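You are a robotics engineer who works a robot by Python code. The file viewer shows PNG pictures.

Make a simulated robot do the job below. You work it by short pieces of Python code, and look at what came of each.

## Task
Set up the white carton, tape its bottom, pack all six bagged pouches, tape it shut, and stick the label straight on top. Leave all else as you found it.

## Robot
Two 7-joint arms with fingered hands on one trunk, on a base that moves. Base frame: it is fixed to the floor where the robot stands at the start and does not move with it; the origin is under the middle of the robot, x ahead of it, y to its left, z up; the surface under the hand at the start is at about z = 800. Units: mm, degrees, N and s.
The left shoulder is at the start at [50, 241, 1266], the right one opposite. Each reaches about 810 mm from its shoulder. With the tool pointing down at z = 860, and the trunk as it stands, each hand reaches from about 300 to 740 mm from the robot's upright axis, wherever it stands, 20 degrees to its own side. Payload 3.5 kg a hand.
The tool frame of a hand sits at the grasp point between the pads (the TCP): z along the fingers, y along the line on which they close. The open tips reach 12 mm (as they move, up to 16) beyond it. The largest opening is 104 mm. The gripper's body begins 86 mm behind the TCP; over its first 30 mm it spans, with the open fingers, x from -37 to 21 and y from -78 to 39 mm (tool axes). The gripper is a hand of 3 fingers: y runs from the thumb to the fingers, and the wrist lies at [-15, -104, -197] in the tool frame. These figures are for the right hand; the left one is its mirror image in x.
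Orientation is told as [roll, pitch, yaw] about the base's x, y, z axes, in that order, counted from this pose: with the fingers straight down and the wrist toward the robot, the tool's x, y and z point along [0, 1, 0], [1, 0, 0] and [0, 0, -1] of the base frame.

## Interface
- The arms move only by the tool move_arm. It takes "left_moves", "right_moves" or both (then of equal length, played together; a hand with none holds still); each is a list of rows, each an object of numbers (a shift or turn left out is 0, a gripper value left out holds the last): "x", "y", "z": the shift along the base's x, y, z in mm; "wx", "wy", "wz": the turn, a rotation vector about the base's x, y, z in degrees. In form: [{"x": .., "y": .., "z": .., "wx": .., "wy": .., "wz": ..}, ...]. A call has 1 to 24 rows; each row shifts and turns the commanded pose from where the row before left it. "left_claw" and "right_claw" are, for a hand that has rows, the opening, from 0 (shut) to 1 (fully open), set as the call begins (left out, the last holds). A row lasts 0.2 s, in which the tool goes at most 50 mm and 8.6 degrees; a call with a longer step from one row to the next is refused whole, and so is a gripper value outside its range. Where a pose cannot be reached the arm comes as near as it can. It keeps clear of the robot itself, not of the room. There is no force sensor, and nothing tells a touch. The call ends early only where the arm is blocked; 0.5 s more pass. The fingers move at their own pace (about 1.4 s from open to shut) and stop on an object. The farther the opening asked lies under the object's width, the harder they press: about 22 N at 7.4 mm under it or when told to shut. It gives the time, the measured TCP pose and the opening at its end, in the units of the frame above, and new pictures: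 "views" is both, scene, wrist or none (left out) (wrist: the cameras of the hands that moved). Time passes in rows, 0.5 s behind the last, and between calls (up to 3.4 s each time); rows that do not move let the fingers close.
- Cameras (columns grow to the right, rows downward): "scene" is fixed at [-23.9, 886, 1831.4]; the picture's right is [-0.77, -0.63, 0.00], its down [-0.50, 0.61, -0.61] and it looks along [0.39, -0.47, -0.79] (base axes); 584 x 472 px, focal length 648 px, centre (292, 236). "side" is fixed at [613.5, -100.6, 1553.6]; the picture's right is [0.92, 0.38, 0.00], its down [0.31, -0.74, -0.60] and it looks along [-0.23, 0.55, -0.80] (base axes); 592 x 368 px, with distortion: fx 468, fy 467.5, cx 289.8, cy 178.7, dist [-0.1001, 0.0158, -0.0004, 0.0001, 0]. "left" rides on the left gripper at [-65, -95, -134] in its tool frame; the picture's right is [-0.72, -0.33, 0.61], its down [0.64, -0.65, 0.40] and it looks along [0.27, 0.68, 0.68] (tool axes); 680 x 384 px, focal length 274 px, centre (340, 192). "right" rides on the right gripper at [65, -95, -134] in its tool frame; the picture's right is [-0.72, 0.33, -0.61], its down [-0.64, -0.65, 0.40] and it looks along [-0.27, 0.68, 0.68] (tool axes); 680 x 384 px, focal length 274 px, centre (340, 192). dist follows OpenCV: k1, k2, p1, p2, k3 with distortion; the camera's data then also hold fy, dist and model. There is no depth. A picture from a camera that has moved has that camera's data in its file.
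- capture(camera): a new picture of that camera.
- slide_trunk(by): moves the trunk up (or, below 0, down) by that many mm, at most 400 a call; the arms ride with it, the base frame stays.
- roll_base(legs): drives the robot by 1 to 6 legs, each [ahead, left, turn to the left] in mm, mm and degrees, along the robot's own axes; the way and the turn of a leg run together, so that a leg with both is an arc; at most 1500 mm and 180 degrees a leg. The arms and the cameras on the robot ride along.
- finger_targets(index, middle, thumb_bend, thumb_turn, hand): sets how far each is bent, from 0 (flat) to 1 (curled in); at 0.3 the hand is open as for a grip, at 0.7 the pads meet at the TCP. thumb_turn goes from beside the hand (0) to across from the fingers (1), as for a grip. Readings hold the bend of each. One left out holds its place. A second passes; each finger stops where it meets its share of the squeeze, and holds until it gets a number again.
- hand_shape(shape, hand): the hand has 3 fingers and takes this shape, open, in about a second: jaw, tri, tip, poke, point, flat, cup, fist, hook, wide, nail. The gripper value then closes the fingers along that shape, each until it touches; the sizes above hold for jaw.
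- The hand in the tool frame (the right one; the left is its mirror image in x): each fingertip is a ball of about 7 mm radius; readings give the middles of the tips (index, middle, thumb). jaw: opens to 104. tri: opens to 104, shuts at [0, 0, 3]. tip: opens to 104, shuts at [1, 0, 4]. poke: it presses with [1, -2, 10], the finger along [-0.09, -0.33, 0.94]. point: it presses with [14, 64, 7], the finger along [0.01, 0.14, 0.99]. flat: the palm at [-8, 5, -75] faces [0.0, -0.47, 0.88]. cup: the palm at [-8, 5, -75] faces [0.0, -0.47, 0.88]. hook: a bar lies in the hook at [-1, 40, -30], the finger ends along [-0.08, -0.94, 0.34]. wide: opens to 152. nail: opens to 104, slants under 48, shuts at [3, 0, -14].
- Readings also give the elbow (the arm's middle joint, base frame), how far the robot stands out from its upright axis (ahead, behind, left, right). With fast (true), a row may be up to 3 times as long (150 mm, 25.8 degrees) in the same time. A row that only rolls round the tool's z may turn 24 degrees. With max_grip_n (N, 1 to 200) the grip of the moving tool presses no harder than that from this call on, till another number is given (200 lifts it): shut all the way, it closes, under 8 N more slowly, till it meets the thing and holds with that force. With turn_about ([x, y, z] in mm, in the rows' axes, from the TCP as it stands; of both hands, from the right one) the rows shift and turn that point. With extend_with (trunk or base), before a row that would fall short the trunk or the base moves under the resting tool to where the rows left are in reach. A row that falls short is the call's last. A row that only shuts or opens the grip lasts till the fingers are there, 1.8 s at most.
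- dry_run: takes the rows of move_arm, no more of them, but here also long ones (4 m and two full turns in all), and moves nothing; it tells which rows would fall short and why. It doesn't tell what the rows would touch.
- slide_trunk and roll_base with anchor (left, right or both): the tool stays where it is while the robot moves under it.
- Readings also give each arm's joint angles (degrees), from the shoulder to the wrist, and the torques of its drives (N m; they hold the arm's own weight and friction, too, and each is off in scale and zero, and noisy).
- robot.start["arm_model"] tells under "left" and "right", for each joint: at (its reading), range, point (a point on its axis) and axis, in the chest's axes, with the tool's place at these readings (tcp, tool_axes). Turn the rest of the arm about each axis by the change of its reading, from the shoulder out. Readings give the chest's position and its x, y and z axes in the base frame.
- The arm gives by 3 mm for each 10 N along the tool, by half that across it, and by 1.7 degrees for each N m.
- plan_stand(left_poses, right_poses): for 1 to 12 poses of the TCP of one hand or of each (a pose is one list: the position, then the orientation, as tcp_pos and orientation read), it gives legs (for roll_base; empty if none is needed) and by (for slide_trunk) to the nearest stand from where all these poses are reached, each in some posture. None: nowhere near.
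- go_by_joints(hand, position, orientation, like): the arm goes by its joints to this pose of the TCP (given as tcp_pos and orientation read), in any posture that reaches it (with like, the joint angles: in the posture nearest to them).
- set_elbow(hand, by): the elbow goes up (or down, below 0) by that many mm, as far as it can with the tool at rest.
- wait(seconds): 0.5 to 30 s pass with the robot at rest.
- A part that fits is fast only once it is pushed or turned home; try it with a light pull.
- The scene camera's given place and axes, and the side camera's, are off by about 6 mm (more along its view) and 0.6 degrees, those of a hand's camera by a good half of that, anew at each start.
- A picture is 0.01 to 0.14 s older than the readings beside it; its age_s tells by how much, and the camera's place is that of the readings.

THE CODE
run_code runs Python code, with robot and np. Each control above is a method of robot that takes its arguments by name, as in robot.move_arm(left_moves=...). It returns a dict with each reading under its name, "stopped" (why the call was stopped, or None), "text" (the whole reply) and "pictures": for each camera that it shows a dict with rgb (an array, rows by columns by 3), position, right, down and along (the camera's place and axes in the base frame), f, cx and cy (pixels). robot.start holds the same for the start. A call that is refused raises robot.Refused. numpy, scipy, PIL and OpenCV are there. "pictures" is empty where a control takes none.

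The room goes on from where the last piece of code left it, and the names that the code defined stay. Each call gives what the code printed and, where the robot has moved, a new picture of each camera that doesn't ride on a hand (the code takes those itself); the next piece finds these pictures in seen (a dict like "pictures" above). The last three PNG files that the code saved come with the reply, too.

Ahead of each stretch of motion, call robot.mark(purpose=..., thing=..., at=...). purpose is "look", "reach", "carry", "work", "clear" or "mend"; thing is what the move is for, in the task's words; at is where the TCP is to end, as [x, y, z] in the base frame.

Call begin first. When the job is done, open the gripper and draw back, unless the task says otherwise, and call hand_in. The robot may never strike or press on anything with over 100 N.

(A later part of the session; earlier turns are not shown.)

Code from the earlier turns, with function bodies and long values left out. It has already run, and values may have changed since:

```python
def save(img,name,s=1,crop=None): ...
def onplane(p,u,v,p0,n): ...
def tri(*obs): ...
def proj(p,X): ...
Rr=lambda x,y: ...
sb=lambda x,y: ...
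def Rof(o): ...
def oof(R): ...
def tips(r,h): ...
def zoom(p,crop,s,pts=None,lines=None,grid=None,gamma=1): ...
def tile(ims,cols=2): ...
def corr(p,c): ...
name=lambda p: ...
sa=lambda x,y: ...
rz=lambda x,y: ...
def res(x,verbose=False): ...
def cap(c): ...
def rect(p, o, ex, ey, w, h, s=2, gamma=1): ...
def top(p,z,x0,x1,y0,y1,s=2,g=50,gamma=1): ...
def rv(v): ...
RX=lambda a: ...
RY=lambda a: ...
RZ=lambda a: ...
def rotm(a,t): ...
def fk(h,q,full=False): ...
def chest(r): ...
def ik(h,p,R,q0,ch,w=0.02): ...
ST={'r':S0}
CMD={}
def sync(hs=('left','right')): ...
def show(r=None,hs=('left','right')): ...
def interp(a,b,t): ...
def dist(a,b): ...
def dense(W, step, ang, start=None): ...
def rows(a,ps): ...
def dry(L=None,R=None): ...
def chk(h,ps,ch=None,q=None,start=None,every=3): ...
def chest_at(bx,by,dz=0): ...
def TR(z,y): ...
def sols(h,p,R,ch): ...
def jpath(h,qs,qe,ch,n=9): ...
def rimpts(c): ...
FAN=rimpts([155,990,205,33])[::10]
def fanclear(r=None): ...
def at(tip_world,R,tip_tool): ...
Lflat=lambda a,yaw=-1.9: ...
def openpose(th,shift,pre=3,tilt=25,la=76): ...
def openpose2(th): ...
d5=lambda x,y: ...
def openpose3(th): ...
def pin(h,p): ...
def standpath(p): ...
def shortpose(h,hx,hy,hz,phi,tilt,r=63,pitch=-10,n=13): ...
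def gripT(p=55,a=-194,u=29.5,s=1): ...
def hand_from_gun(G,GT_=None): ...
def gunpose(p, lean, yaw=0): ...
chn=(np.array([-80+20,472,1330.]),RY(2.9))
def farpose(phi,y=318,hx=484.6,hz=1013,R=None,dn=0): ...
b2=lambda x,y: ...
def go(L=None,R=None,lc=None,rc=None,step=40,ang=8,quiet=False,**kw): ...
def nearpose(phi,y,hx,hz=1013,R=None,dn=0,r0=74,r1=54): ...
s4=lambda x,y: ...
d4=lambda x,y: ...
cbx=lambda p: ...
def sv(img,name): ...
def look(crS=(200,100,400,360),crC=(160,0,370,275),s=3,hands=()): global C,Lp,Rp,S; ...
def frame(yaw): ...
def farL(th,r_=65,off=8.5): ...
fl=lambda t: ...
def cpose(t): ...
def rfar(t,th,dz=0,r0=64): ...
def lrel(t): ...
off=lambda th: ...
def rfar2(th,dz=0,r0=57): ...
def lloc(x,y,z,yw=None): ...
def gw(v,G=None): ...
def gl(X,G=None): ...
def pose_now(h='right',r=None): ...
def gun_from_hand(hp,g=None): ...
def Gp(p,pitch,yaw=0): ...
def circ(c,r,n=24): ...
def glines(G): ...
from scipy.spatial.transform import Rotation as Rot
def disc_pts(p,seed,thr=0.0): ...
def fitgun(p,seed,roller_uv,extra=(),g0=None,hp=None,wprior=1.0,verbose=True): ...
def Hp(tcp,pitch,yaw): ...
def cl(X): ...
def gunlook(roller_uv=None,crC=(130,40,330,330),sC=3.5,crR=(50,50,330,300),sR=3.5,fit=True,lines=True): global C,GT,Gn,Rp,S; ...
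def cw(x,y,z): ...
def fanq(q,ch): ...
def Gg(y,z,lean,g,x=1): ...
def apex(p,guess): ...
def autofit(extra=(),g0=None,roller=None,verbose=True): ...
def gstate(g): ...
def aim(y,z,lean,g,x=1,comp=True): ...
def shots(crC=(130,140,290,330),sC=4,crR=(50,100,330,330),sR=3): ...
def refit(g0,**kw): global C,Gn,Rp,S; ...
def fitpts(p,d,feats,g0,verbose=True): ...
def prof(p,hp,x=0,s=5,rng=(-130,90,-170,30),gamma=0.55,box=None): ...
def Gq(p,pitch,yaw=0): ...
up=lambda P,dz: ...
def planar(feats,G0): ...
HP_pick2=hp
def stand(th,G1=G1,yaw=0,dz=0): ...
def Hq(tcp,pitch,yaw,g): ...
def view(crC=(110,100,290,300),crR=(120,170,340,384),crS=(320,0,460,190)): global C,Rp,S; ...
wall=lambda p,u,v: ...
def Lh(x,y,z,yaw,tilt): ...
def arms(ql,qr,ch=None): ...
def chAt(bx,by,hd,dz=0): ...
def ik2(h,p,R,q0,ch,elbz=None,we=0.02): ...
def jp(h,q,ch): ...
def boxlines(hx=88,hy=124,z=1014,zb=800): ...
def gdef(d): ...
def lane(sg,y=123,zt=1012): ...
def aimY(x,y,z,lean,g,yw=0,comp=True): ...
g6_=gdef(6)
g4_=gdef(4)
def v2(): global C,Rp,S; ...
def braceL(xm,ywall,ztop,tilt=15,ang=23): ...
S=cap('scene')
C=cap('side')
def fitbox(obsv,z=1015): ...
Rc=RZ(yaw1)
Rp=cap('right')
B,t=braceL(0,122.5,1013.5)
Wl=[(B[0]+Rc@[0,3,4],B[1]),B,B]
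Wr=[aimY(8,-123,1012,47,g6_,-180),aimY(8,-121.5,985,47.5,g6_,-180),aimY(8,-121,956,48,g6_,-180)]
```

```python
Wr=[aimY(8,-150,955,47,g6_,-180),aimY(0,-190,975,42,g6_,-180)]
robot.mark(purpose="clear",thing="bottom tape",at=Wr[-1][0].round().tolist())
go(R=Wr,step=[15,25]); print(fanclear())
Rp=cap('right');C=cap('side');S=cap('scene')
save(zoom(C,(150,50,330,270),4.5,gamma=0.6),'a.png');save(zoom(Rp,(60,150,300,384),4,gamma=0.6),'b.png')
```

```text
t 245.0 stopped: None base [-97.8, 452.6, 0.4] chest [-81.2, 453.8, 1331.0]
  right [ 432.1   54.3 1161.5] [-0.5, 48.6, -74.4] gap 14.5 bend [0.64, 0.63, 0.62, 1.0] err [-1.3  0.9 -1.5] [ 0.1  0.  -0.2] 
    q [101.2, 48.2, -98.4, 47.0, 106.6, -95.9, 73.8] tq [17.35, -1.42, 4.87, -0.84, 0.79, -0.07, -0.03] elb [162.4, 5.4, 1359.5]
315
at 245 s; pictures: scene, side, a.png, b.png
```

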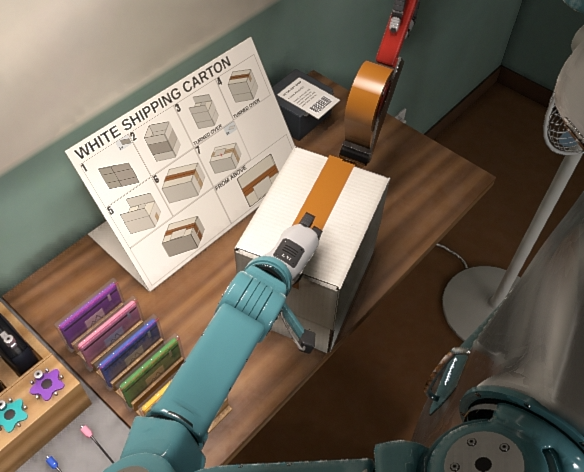

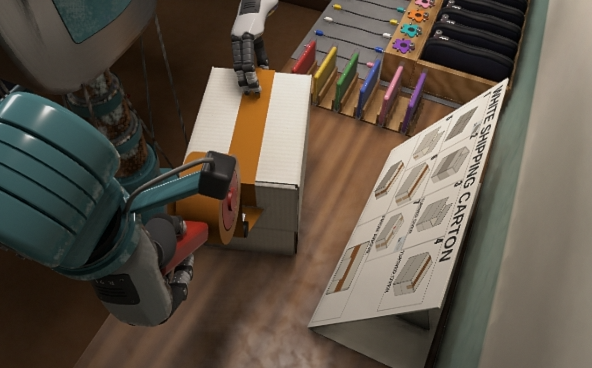

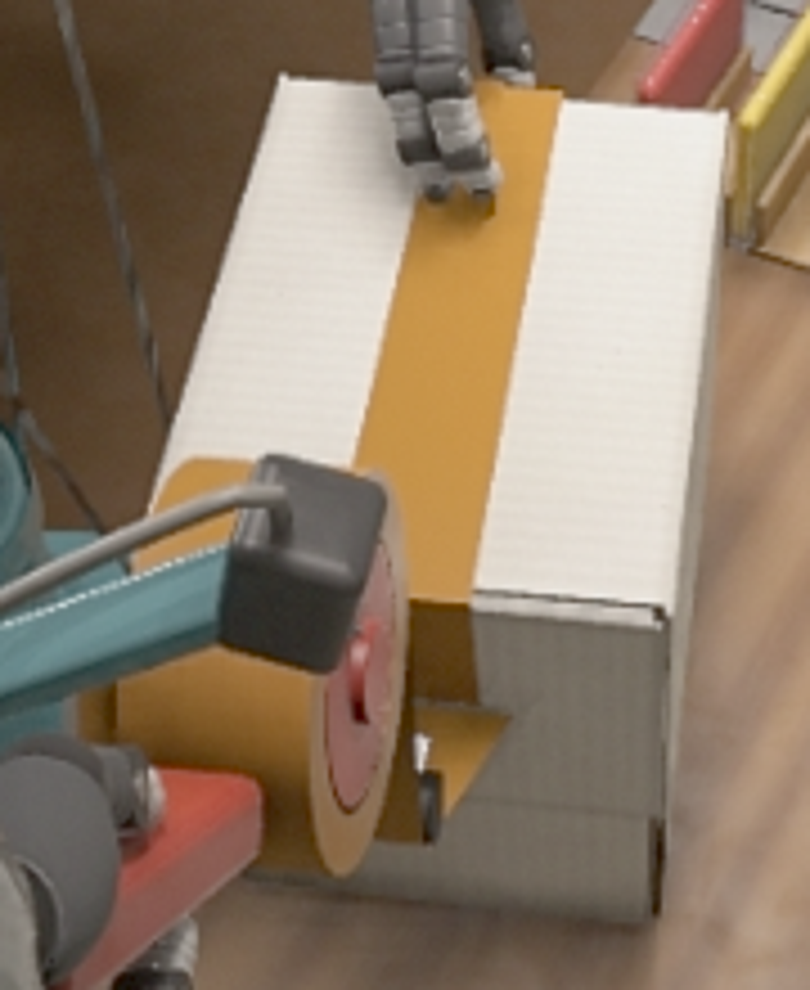

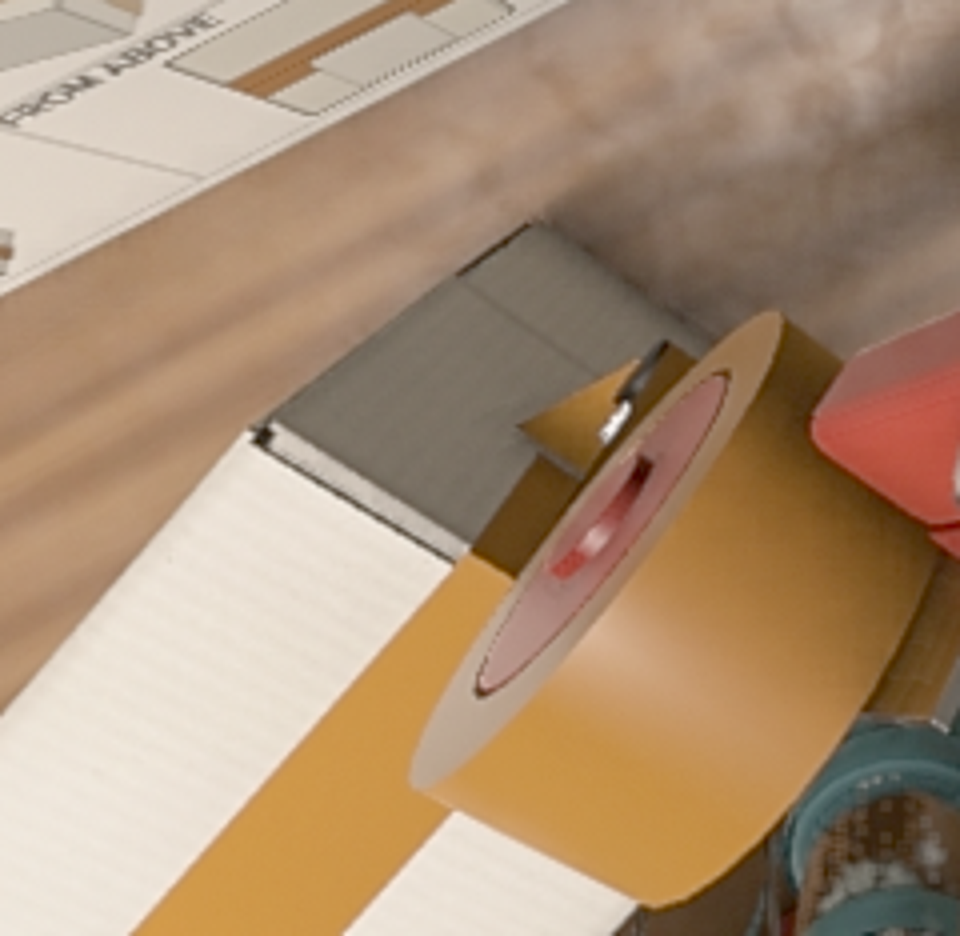

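```python
Ld=(CMD['left'][0]+[0,0,-3.5],CMD['left'][1])
Wr=[aimY(0,-194,974,41,g6_,-180),aimY(0,-228,962,34,g6_,-180)]
print(robot.dry_run(right_moves=rows(CMD['right'],Wr))['text'])
robot.mark(purpose="work",thing="bottom tape",at=Wr[-1][0].round().tolist())
go(L=[Ld,Ld],R=Wr,step=[15,20]); print(fanclear())
Rp=cap('right');C=cap('side');S=cap('scene')
save(zoom(C,(150,50,330,290),4,gamma=0.6),'a.png');save(zoom(Rp,(60,150,300,384),4,gamma=0.6),'b.png');save(zoom(S,(290,60,440,210),6,gamma=0.6),'c.png')
```

```text
every row is in reach
right fingertips at the last pose, as now bent (base frame): [[446.0, 38.0, 1152.0], [426.0, 32.0, 1151.0], [432.0, 58.0, 1173.0]]
t 245.8 stopped: None base [-97.8, 452.6, 0.4] chest [-81.2, 453.9, 1331.0]
  left [ 327.9  447.6 1008. ] [16.0, -22.7, -82.1] gap 71.2 bend [0.43, 0.43, 0.42, 0.99] err [ 2.4 -0.3  1.4] [-0.6  0.1 -0.1] 
    q [65.4, 39.1, -92.3, 109.5, 47.7, -18.3, 0.4] tq [9.81, 2.1, 5.22, 2.16, 0.0, 0.39, -0.05] elb [161.3, 864.1, 1212.3]
  right [ 435.7   44.3 1164.2] [-0.6, 40.8, -74.6] gap 14.5 bend [0.64, 0.63, 0.62, 1.0] err [-0.4  1.6 -2. ] [ 0.3 -0.1 -0.3] 
    q [103.7, 49.4, -100.3, 52.9, 100.5, -93.9, 77.7] tq [16.21, -2.22, 5.25, -1.24, 0.59, -0.03, 0.02] elb [158.9, 5.7, 1364.9]
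318
at 246 s; pictures: scene, side, a.png, b.png, c.png
```

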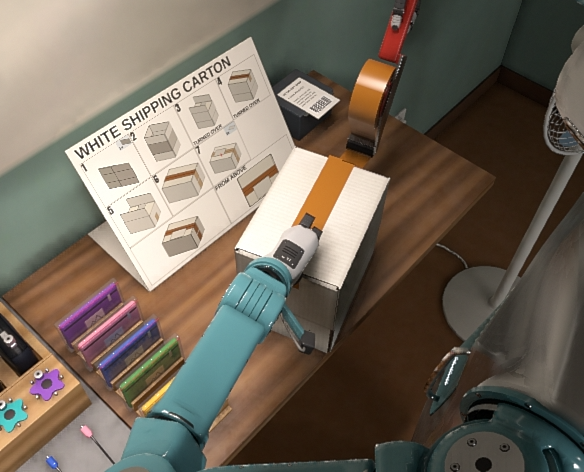

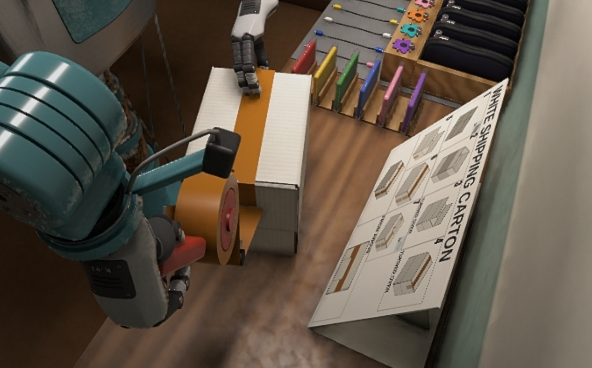

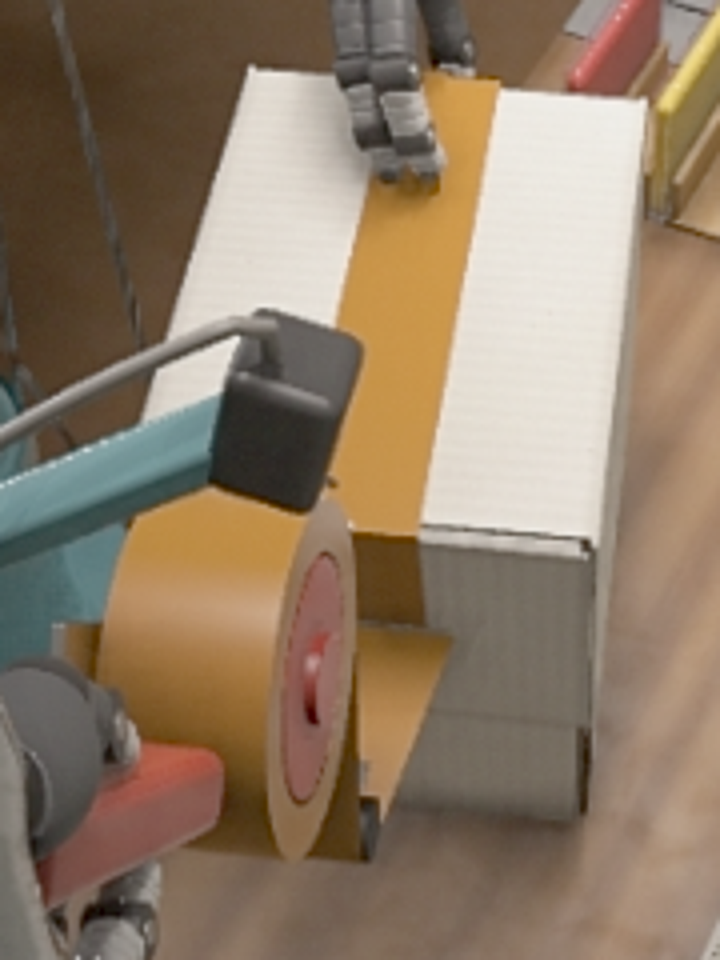

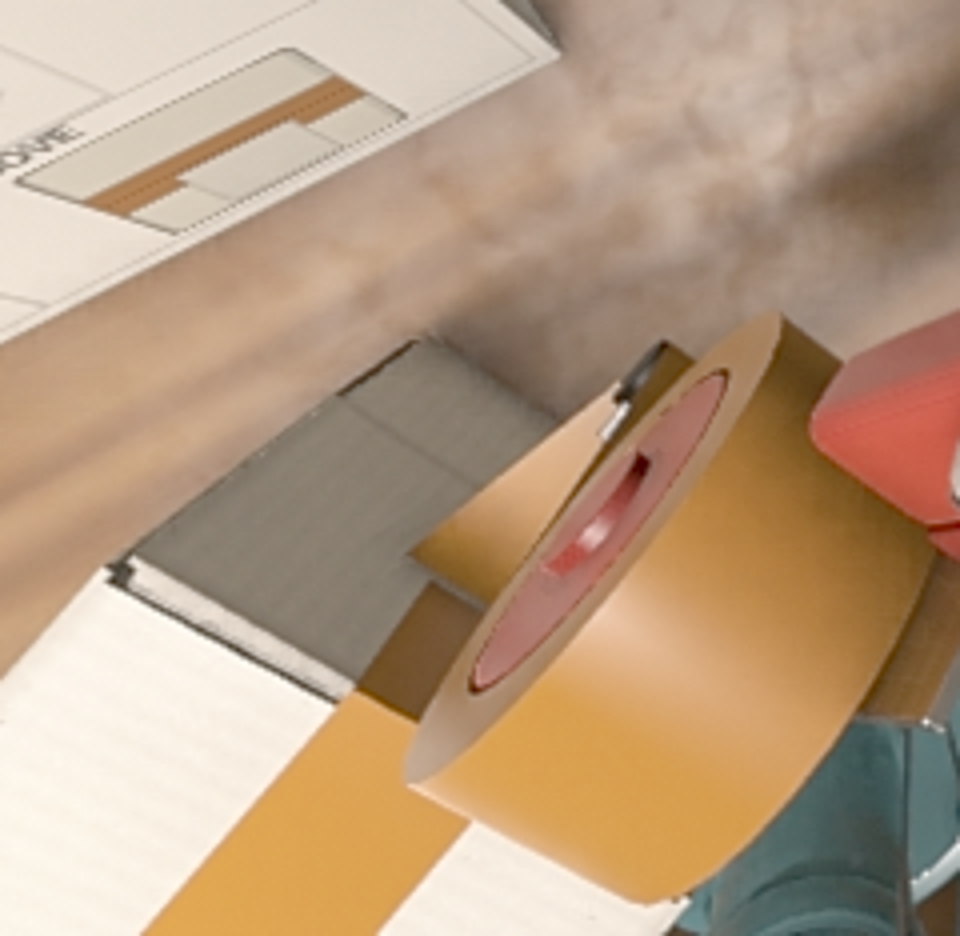

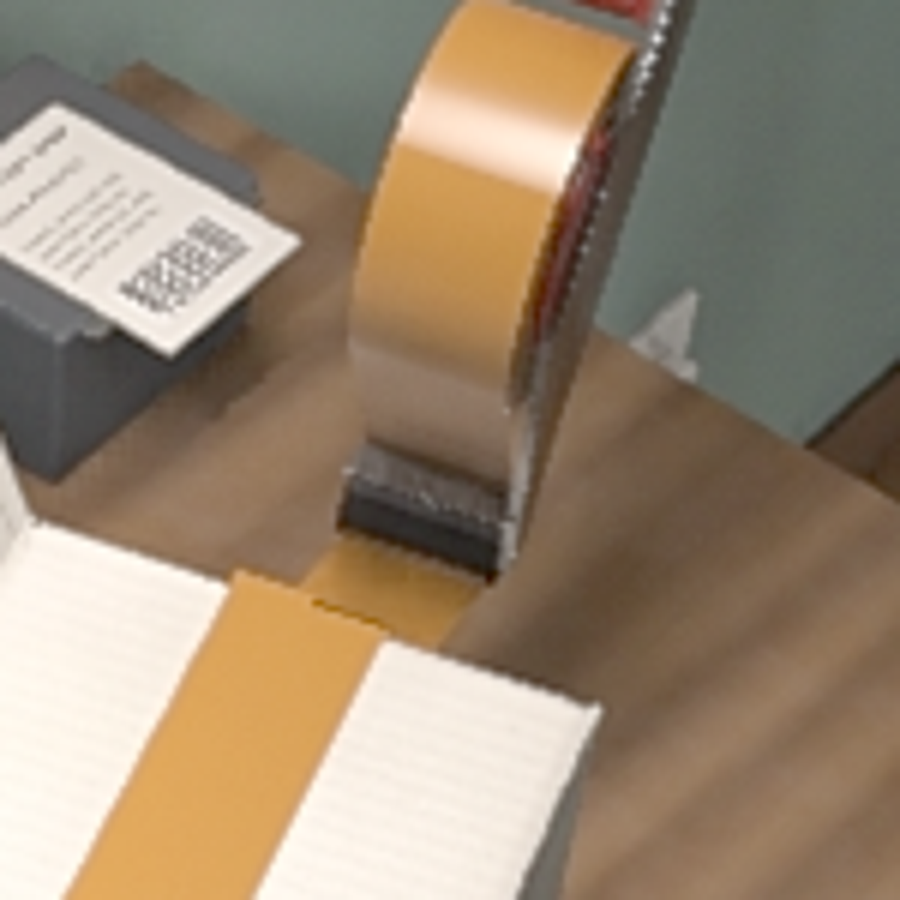

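```python
Wr=[aimY(0,-255,915,20,g4_,-180),aimY(0,-272,880,8,gdef(2),-180)]
chk('right',Wr,every=2)
t=robot.dry_run(right_moves=rows(CMD['right'],Wr))['text'];print(t)
robot.mark(purpose="work",thing="bottom tape",at=Wr[-1][0].round().tolist())
if t.startswith('every'): go(R=Wr,step=25); print(fanclear())
Rp=cap('right');C=cap('side');S=cap('scene')
save(zoom(C,(150,50,330,320),3.5,gamma=0.6),'a.png');save(zoom(Rp,(60,150,300,384),4,gamma=0.6),'b.png');save(zoom(S,(290,60,440,210),6,gamma=0.6),'c.png')
```

```text
r 0 [ 433.   55. 1152.] [ 106.   51. -104.   65.   94.  -91.   87.] e0.0 elb [ 149.   -2. 1370.]
r 2 [ 423.   96. 1108.] [ 105.   48. -110.   88.   75.  -91.  114.] e0.0 elb [ 162.   10. 1369.]
every row is in reach
right fingertips at the last pose, as now bent (base frame): [[434.0, 86.0, 1100.0], [415.0, 80.0, 1099.0], [419.0, 113.0, 1107.0]]
t 247.8 stopped: None base [-97.8, 452.6, 0.4] chest [-79.9, 453.4, 1327.8]
  right [ 423.    95.9 1107.8] [-1.7, 10.7, -75.0] gap 14.4 bend [0.64, 0.66, 0.62, 1.0] err [ 0.2  0.4 -0.6] [ 0.1  0.2 -0.2] 
    q [107.0, 47.3, -112.2, 87.7, 76.6, -91.0, 114.5] tq [16.13, -1.84, 6.38, -1.03, -0.51, -0.07, 0.09] elb [162.3, 10.6, 1371.2]
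325
at 248 s; pictures: scene, side, a.png, b.png, c.png
```

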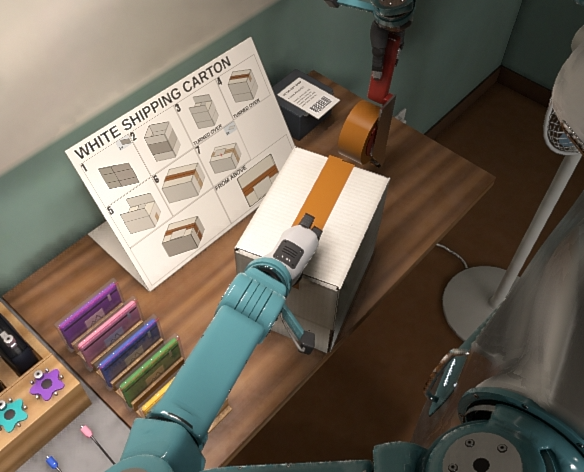

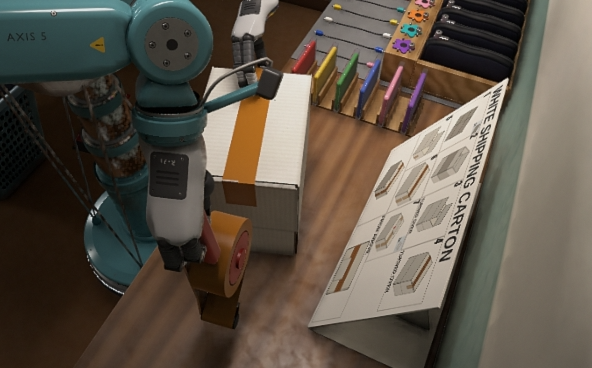

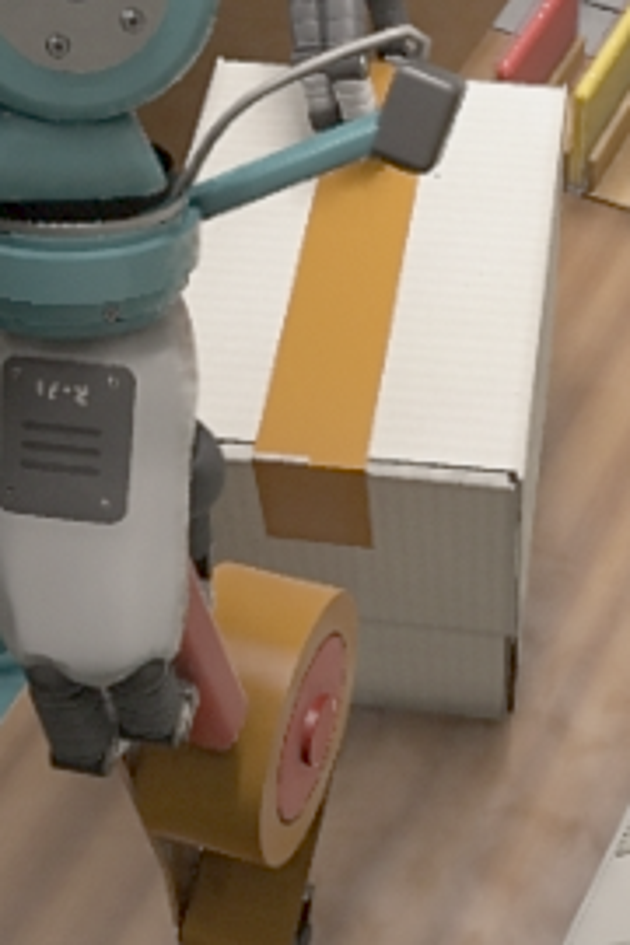

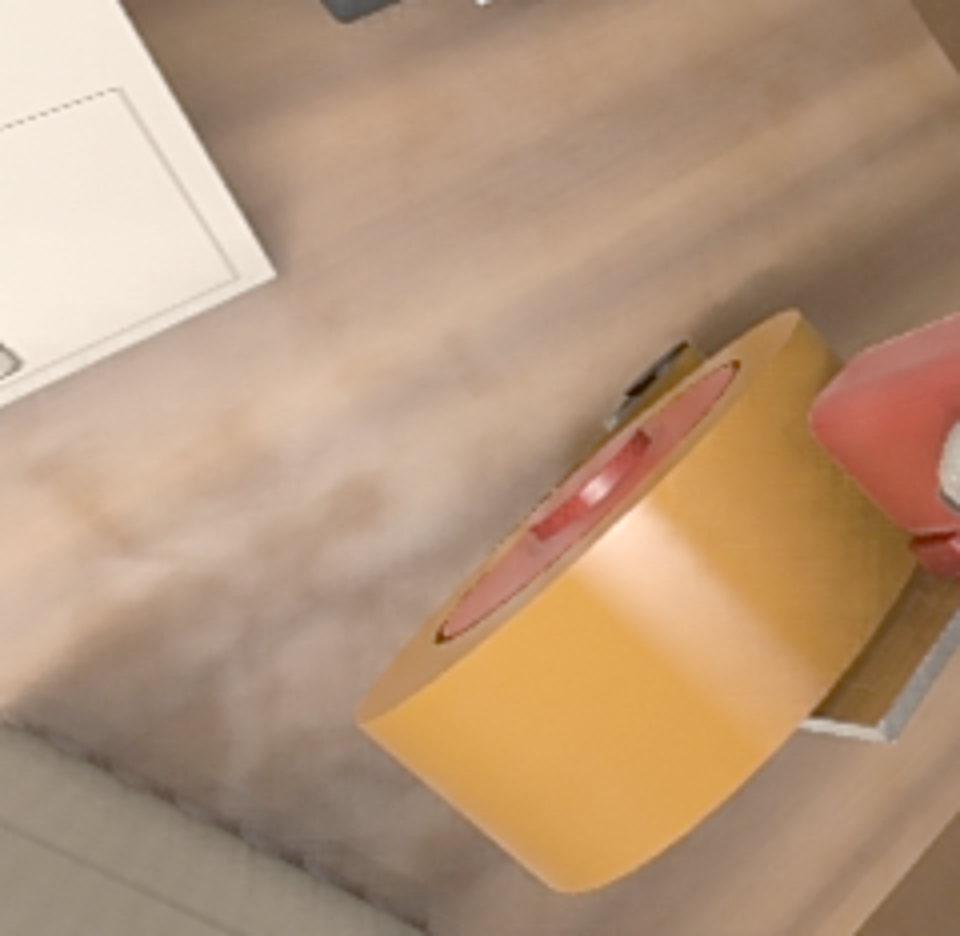

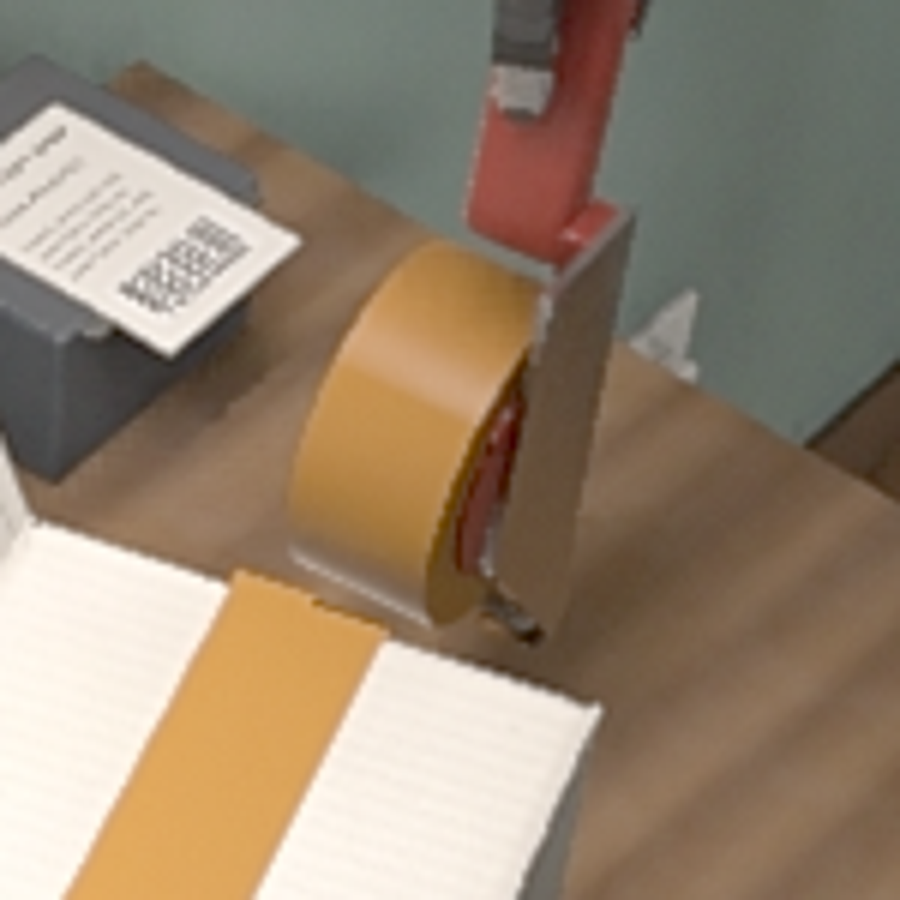

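```python
for nm in ['G1_pick','HP_pick2','GUN0']:
    v=globals()[nm]; print(nm,v[0].round(1),v[1].round(3).tolist())
print(oof(HP_pick2[1]))
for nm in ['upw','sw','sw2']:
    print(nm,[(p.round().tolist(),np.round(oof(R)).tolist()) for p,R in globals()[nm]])
G=gun_from_hand(pose_now(),gdef(2))
save(zoom(Rp,(140,215,300,384),6,gamma=0.6,grid=10,lines=glines(G)),'a.png'); save(zoom(S,(330,30,420,180),6,gamma=0.6,grid=10,lines=glines(G)),'b.png'); save(zoom(C,(160,190,270,340),6,gamma=0.6,grid=10,lines=glines(G)),'c.png')
```

```text
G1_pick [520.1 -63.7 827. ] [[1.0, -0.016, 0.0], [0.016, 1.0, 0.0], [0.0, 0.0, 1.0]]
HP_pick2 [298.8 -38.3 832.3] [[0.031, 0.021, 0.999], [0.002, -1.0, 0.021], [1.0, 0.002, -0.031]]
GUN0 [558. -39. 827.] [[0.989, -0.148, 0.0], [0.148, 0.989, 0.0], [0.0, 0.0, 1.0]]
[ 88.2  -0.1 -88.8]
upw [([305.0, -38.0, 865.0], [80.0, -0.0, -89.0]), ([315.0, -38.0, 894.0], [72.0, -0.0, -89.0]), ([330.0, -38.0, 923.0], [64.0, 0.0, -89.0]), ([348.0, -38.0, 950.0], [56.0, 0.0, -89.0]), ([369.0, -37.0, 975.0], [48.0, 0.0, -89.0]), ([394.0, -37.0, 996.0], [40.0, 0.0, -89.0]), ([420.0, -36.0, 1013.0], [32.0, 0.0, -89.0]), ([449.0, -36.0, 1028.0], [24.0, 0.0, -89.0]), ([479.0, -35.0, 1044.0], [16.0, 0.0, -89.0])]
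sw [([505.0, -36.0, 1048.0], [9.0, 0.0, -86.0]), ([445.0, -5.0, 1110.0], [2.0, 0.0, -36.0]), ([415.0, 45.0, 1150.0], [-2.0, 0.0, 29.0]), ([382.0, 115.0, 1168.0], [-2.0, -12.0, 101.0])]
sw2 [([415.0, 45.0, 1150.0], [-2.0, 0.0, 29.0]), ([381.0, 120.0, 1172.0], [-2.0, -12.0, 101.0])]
at 248 s; pictures: a.png, b.png, c.png
```

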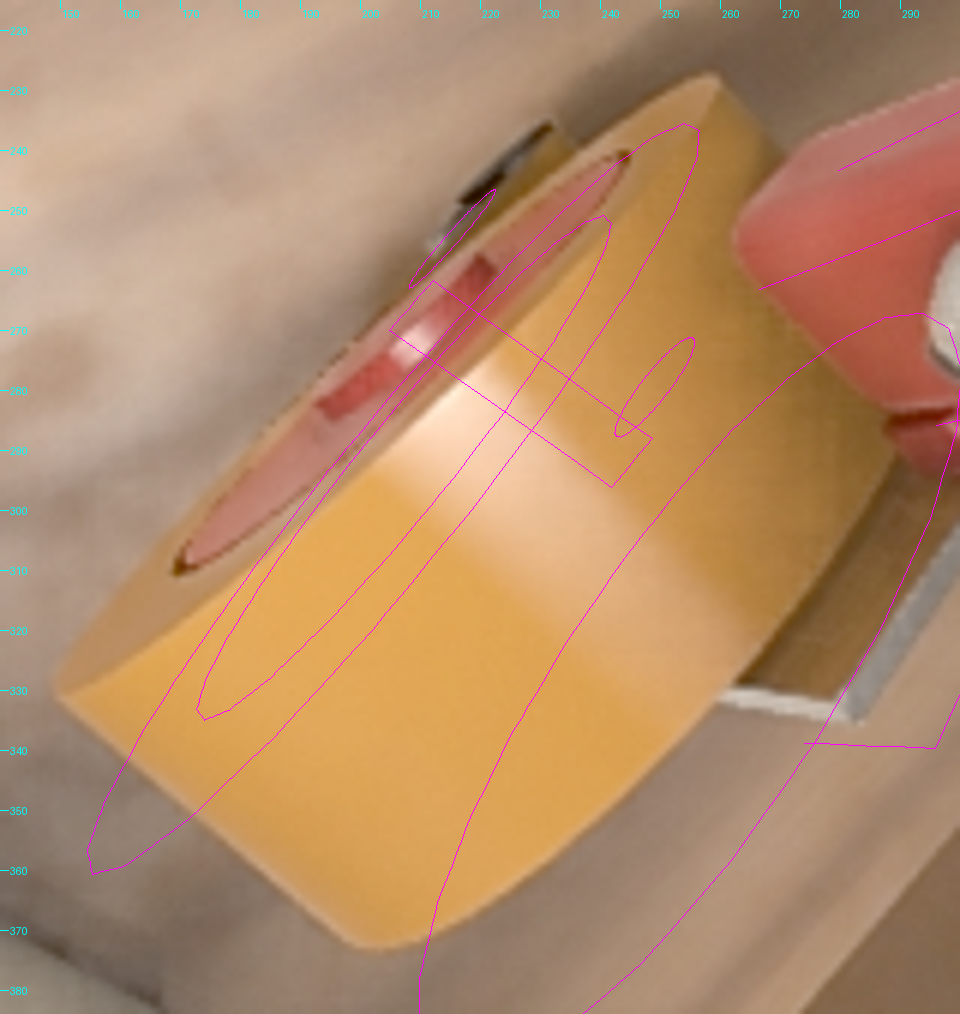

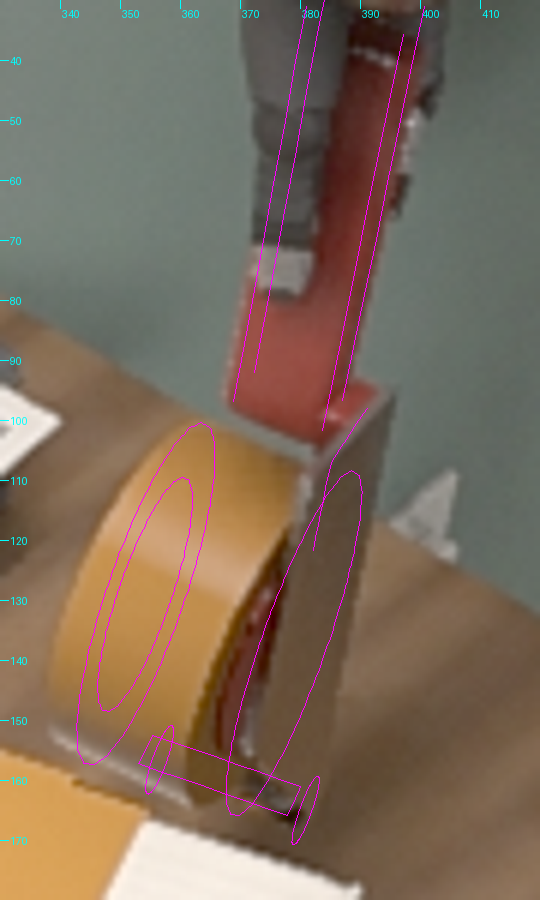

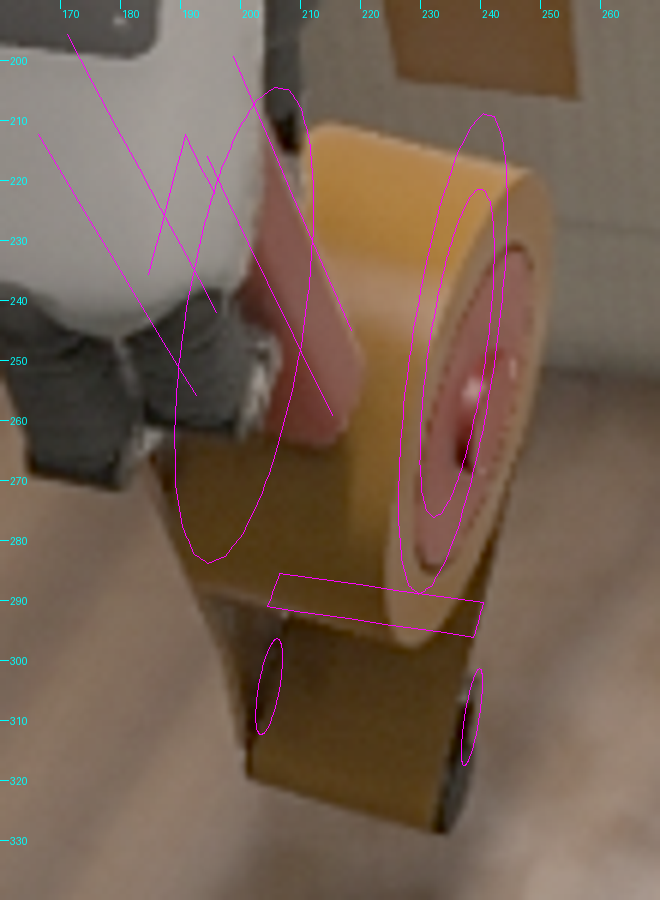

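```python
d=np.array([(178,572),(627,153),(300,492),(500,303),(580,222),(228,490),(520,218)])/6+[140,215]
g20=fitpts(Rp,d,[(Rp,[0,0,27],(224.5,242)),(C,[0,0,27],(236,319.5)),(C,[-105.5,58.2,25],(239,258)),(Rp,[-180.6,71,-26],(282,334.5))],gdef(7))
G=gun_from_hand(pose_now(),g20); print(G[0],G[1].round(3))
print(g20[0],Rot.from_matrix(g20[1]@gripT(88)[1].T).as_rotvec(degrees=True).round(1))
save(zoom(Rp,(140,215,300,384),6,gamma=0.6,grid=10,lines=glines(G)),'a.png'); save(zoom(S,(330,30,420,180),6,gamma=0.6,grid=10,lines=glines(G)),'b.png')
# base scan for put-down with the nominal grip
GPD=(np.array([522,-50,827.]),RZ(3))
gN=gripT(88,-222.5,29,3.5)
for bx,by in ((-98,453),(-130,300),(-150,200),(-200,250),(-150,120),(-230,150)):
  for dz in (0,-100):
    c,A=chest(ST['r']); b0=np.array(ST['r']['robot x, y, heading'][:2]+[0])
    ch=chAt(bx,by,0,dz); q=np.array(ST['r']['right_joint angles']); out=[]
    for th in (80,64,48,32,16,0):
        P_=hand_from_gun(stand(th,GPD),gN); q,e=ik('right',*P_,q,ch)
        x,Rt,ps,ax=fk('right',q,True);Pw=ch[0]+ps@ch[1].T
        seg=[Pw[1]+(Pw[3]-Pw[1])*t for t in np.linspace(0,1,10)]+[Pw[3]+(Pw[5]-Pw[3])*t for t in np.linspace(0,1,10)]
        out.append((round(e,1),round(min(np.linalg.norm(FAN-p,axis=1).min() for p in seg))))
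    print(bx,by,dz,out,q.round(),Pw[3].round())
```

```text
grip [-222.    27.2    0.5] rot [ -7.5 -32.1   8.8] res [ 0.1  0.3  0.3  1.2  1.1  0.3  0.8  0.6  0.4  1.   1.   2.6 -1.2 -0.4 -0.7  0.1  0.6  0.3 -0.4 -0.2  0.  -0. ]
tips in gun [[-216.4   14.8    6.6]
 [-216.8   12.9   -9. ]
 [-222.    45.    -0.6]]
[422.7  85.9 884.4] [[-0.  -0.1  1. ]
 [ 0.1  1.   0.1]
 [-1.   0.1 -0. ]]
[-222.    27.2    0.5] [-9.5  0.8  6.3]
-98 453 0 [(np.float64(0.0), 313), (np.float64(0.0), 242), (np.float64(0.0), 215), (np.float64(0.0), 220), (np.float64(0.1), 236), (np.float64(0.0), 266)] [  5.  -3.  54.  51. -30.  42. 108.] [ -29.  209. 1025.]
-98 453 -100 [(np.float64(0.0), 276), (np.float64(0.0), 208), (np.float64(0.0), 197), (np.float64(0.1), 207), (np.float64(0.0), 236), (np.float64(0.0), 266)] [ -8.  -8.  42.  88. -30.  17. 119.] [-95. 238. 927.]
-130 300 0 [(np.float64(0.0), 269), (np.float64(0.0), 177), (np.float64(0.0), 117), (np.float64(0.0), 174), (np.float64(0.8), 236), (np.float64(62.0), 225)] [-11. -16.  22.  89. -90.  -9. 170.] [-134.  131. 1035.]
-130 300 -100 [(np.float64(0.0), 233), (np.float64(0.0), 150), (np.float64(0.0), 87), (np.float64(0.0), 133), (np.float64(0.0), 217), (np.float64(31.1), 245)] [-16. -16.  16. 104. -90. -14. 170.] [-161.  135.  942.]
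-150 200 0 [(np.float64(5.8), 270), (np.float64(58.5), 287), (np.float64(106.3), 292), (np.float64(0.1), 172), (np.float64(4.0), 235), (np.float64(68.3), 222)] [-11. -12.  -1.  86. -90. -32. 170.] [-153.   24. 1034.]
-150 200 -100 [(np.float64(0.8), 237), (np.float64(0.0), 139), (np.float64(0.0), 47), (np.float64(0.0), 111), (np.float64(0.0), 200), (np.float64(36.0), 245)] [-14.  -8. -10. 100. -90. -42. 170.] [-172.    6.  933.]
-200 250 0 [(np.float64(32.0), 287), (np.float64(34.8), 301), (np.float64(88.0), 304), (np.float64(0.1), 206), (np.float64(1.0), 236), (np.float64(63.7), 225)] [ -2. -12.  10.  79. -90. -23. 170.] [-156.   68. 1029.]
-200 250 -100 [(np.float64(26.4), 265), (np.float64(42.9), 283), (np.float64(104.3), 293), (np.float64(137.9), 293), (np.float64(0.0), 236), (np.float64(31.0), 247)] [ -6. -10.   3.  93. -90. -30. 170.] [-178.   64.  929.]
-150 120 0 [(np.float64(18.9), 234), (np.float64(0.0), 152), (np.float64(0.0), 49), (np.float64(0.0), 139), (np.float64(9.1), 229), (np.float64(74.1), 218)] [ -8. -11. -16.  81. -90. -47. 170.] [-141.  -52. 1033.]
-150 120 -100 [(np.float64(13.9), 200), (np.float64(0.0), 131), (np.float64(8.4), 28), (np.float64(0.0), 117), (np.float64(0.0), 197), (np.float64(39.9), 241)] [ -9.  -6. -27.  93. -90. -59. 170.] [-146.  -76.  929.]
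-230 150 0 [(np.float64(62.2), 244), (np.float64(2.4), 261), (np.float64(51.9), 267), (np.float64(0.1), 186), (np.float64(8.5), 232), (np.float64(71.7), 218)] [  4. -13.  -5.  71. -90. -38. 170.] [-157.  -18. 1034.]
-230 150 -100 [(np.float64(56.1), 221), (np.float64(11.1), 245), (np.float64(68.3), 258), (np.float64(0.1), 173), (np.float64(0.0), 221), (np.float64(37.1), 243)] [  2. -10. -14.  83. -90. -48. 170.] [-170.  -28.  931.]
at 248 s; pictures: a.png, b.png
```

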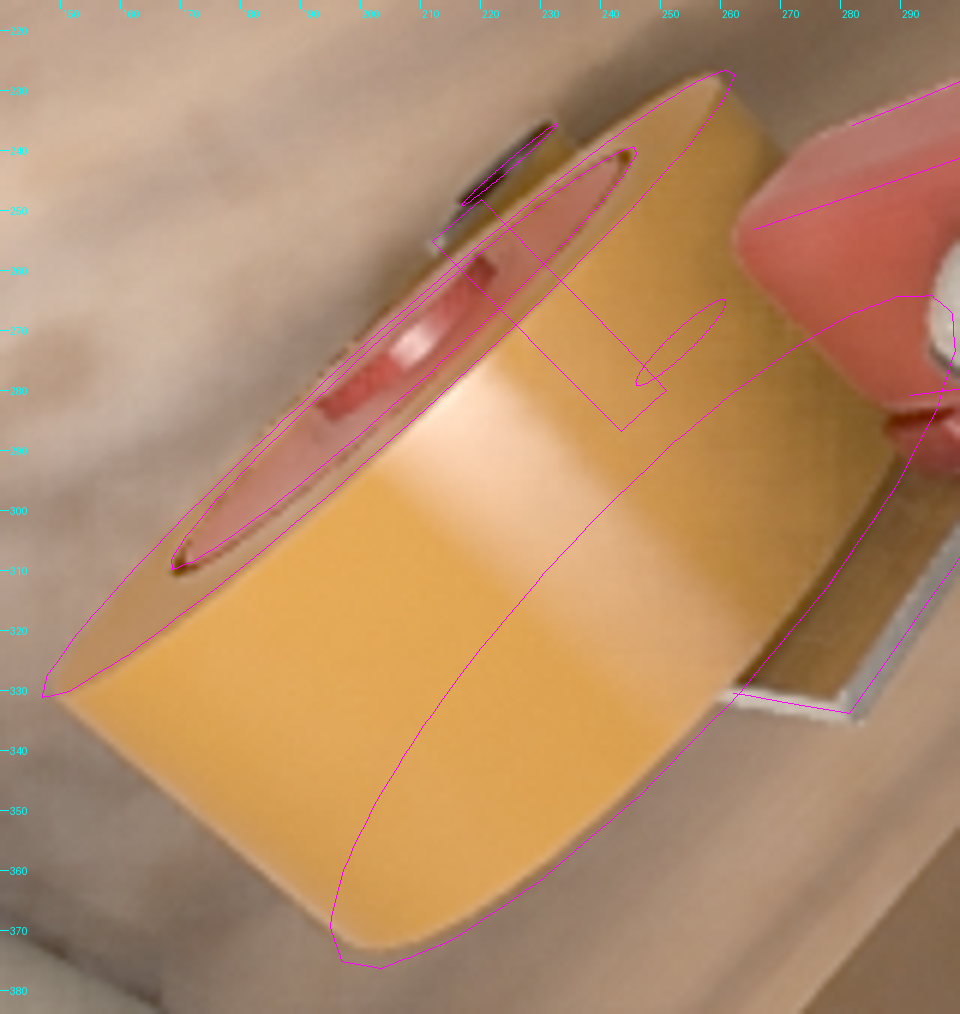

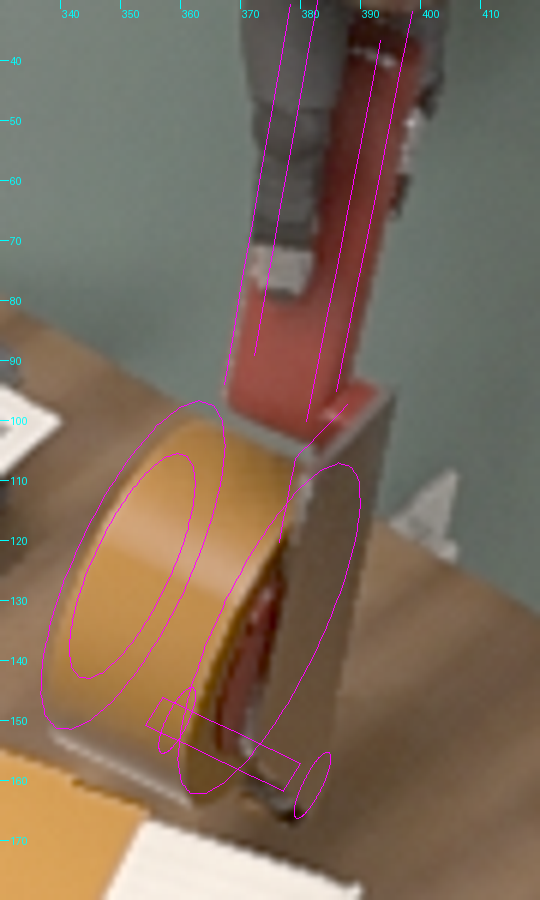

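```python
print(chn[0]); 
def mixg(a,b,t): return interp(a,b,t)
Wd=[hand_from_gun(stand(th,GPD,0,dz),mixg(g20,gN,t)) for th,dz,t in ((84,40,0),(76,14,0),(64,4,0),(52,1,0.1),(40,0,0.3),(28,0,0.5),(16,0,0.7),(8,0,0.8),(0,0,0.8))]
for w in Wd: print(w[0].round(),np.round(oof(w[1]),1))
print(robot.dry_run(right_moves=rows(CMD['right'],Wd))['text'])
ch=chest(ST['r']); q=np.array(ST['r']['right_joint angles'])
for P_ in dense({'right':Wd},30,5)['right']:
    q,e=ik('right',*P_,q,ch)
    if any(np.allclose(P_[0],w[0]) for w in Wd): print('   ',P_[0].round(),q.round(),'%.1f'%e,jp('right',q,ch))
print(robot.plan_stand(right_poses=[list(w[0])+list(oof(w[1])) for w in Wd])['text'])
```

```text
[ -60.  472. 1330.]
[ 522.  -23. 1075.] [  3.7   5.3 -76.9]
[ 491.  -24. 1047.] [ 11.6   3.8 -76.2]
[ 445.  -27. 1025.] [ 23.4   1.5 -75.7]
[ 404.  -29. 1001.] [ 35.2  -0.8 -76.8]
[367. -30. 970.] [ 47.3  -2.3 -79.3]
[337. -32. 933.] [ 59.5  -2.7 -82. ]
[314. -32. 890.] [ 71.7  -2.2 -84.4]
[304. -33. 861.] [ 79.8  -1.7 -85.5]
[298. -33. 830.] [ 87.8  -1.9 -85.7]
right hand would fall short: row 8 (row 8: the arm would meet the robot's body; short by 30.0 mm and 8.0 degrees; another posture of the arm reaches the last pose; with extend_with the robot looks for a place from which the rows are in reach)
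right fingertips at the last pose, as now bent (base frame): [[304.0, -46.0, 832.0], [303.0, -45.0, 817.0], [300.0, -15.0, 829.0]]
    [ 522.  -23. 1075.] [  92.   38. -100.   45.   65.  -77.   91.] 0.0 (array([ 198.,   51., 1316.]), array([ 475.,   55., 1280.]))
    [ 491.  -24. 1047.] [ 87.  52. -96.  70.  55. -74. 108.] 0.0 (array([ 149.,   -7., 1301.]), array([ 416.,   52., 1244.]))
    [ 445.  -27. 1025.] [ 76.  67. -90.  93.  38. -68. 126.] 0.0 (array([  82.,  -52., 1283.]), array([ 331.,   47., 1203.]))
    [ 404.  -29. 1001.] [ 55.  75. -79. 106.  18. -63. 147.] 0.0 (array([  29.,  -71., 1266.]), array([ 256.,   46., 1152.]))
    [367. -30. 970.] [  4.  70. -35. 109.  -8. -61. 160.] 0.0 (array([ -30.,  -65., 1211.]), array([ 194.,   48., 1088.]))
    [337. -32. 933.] [-19.  27.   9. 103. -31. -36. 136.] 0.0 (array([-128.,   71., 1069.]), array([ 146.,   51., 1015.]))
    [314. -32. 890.] [-10.  -1.  33.  88. -37.   1. 120.] 0.0 (array([-104.,  204., 1027.]), array([113.,  55., 934.]))
    [304. -33. 861.] [ -4.  -5.  42.  73. -25.  21. 107.] 0.0 (array([ -75.,  218., 1024.]), array([100.,  57., 877.]))
    [298. -33. 830.] [  2.   1.  43.  48. -15.  42. 100.] 0.0 (array([ -42.,  189., 1025.]), array([ 94.,  56., 819.]))
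legs: [[75.0, 0.0, 0.0]]
by: -100.0
at 248 s; pictures: scene, side
```

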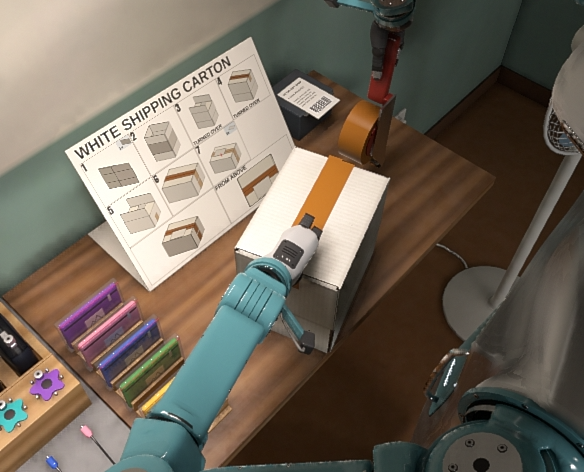

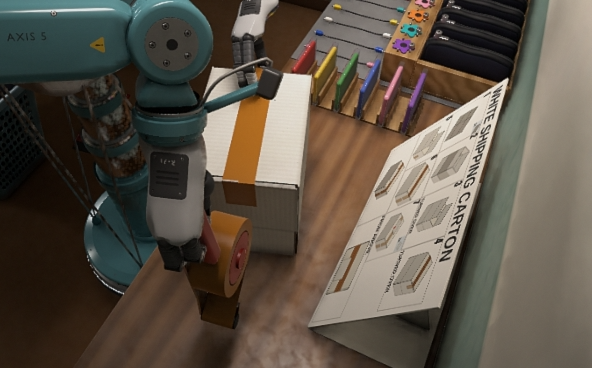

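```python
def downpath(GPD,g0,off=np.zeros(3)):
    W=[hand_from_gun(stand(th,GPD,0,dz),mixg(g0,gN,t)) for th,dz,t in ((84,40,0),(76,14,0),(64,4,0),(52,1,0.1),(40,0,0.3),(34,0,0.4),(28,0,0.5),(22,0,0.6),(16,0,0.7),(8,0,0.8),(0,0,0.8))]
    return [(p-off,R) for p,R in W]
for gp_,off in (((522,-50,3),(0,0,0)),((522,-62,1),(0,0,0)),((522,-50,3),(14,19,0)),((522,-50,3),(0,-40,0)),((522,-50,3),(20,-40,0)),((522,-50,3),(30,0,0)),((522,-50,3),(0,0,-50)),((522,-50,3),(0,40,0))):
    W=downpath((np.array([gp_[0],gp_[1],827.]),RZ(gp_[2])),g20,np.array(off,float))
    print(gp_,off,robot.dry_run(right_moves=rows(CMD['right'],W))['text'].split('\n')[0][:200])
```

```text
(522, -50, 3) (0, 0, 0) right hand would fall short: row 10 (row 10: the arm would meet the robot's body; short by 30.0 mm and 8.0 degrees; another posture of the arm reaches the last pose; with extend_with the robot looks f
(522, -62, 1) (0, 0, 0) right hand would fall short: row 9 (row 9: joint 7 at its end (1 is at the shoulder); short by 5.0 mm and 1.0 degrees; another posture of the arm reaches the last pose; with extend_with the robot look
(522, -50, 3) (14, 19, 0) right hand would fall short: row 10 (row 10: the arm would meet the robot's body; short by 30.0 mm and 8.0 degrees; another posture of the arm reaches the last pose; with extend_with the robot looks f
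(522, -50, 3) (0, -40, 0) right hand would fall short: row 9, 10, 11 (row 9: joint 7 at its end (1 is at the shoulder); short by 4.0 mm and 1.0 degrees; another posture of the arm reaches the last pose; with extend_with the ro
(522, -50, 3) (20, -40, 0) right hand would fall short: row 9, 10, 11 (row 9: joint 7 at its end (1 is at the shoulder); short by 6.0 mm and 2.0 degrees; another posture of the arm reaches the last pose; with extend_with the ro
(522, -50, 3) (30, 0, 0) right hand would fall short: row 9 (row 9: the arm would meet the robot's body; short by 6.0 mm and 2.0 degrees; another posture of the arm reaches the last pose; with extend_with the robot looks for 
(522, -50, 3) (0, 0, -50) right hand would fall short: row 10 (row 10: the arm would meet the robot's body; short by 15.0 mm and 4.0 degrees; another posture of the arm reaches the last pose; with extend_with the robot looks f
(522, -50, 3) (0, 40, 0) every row is in reach
at 248 s; pictures: scene, side
```

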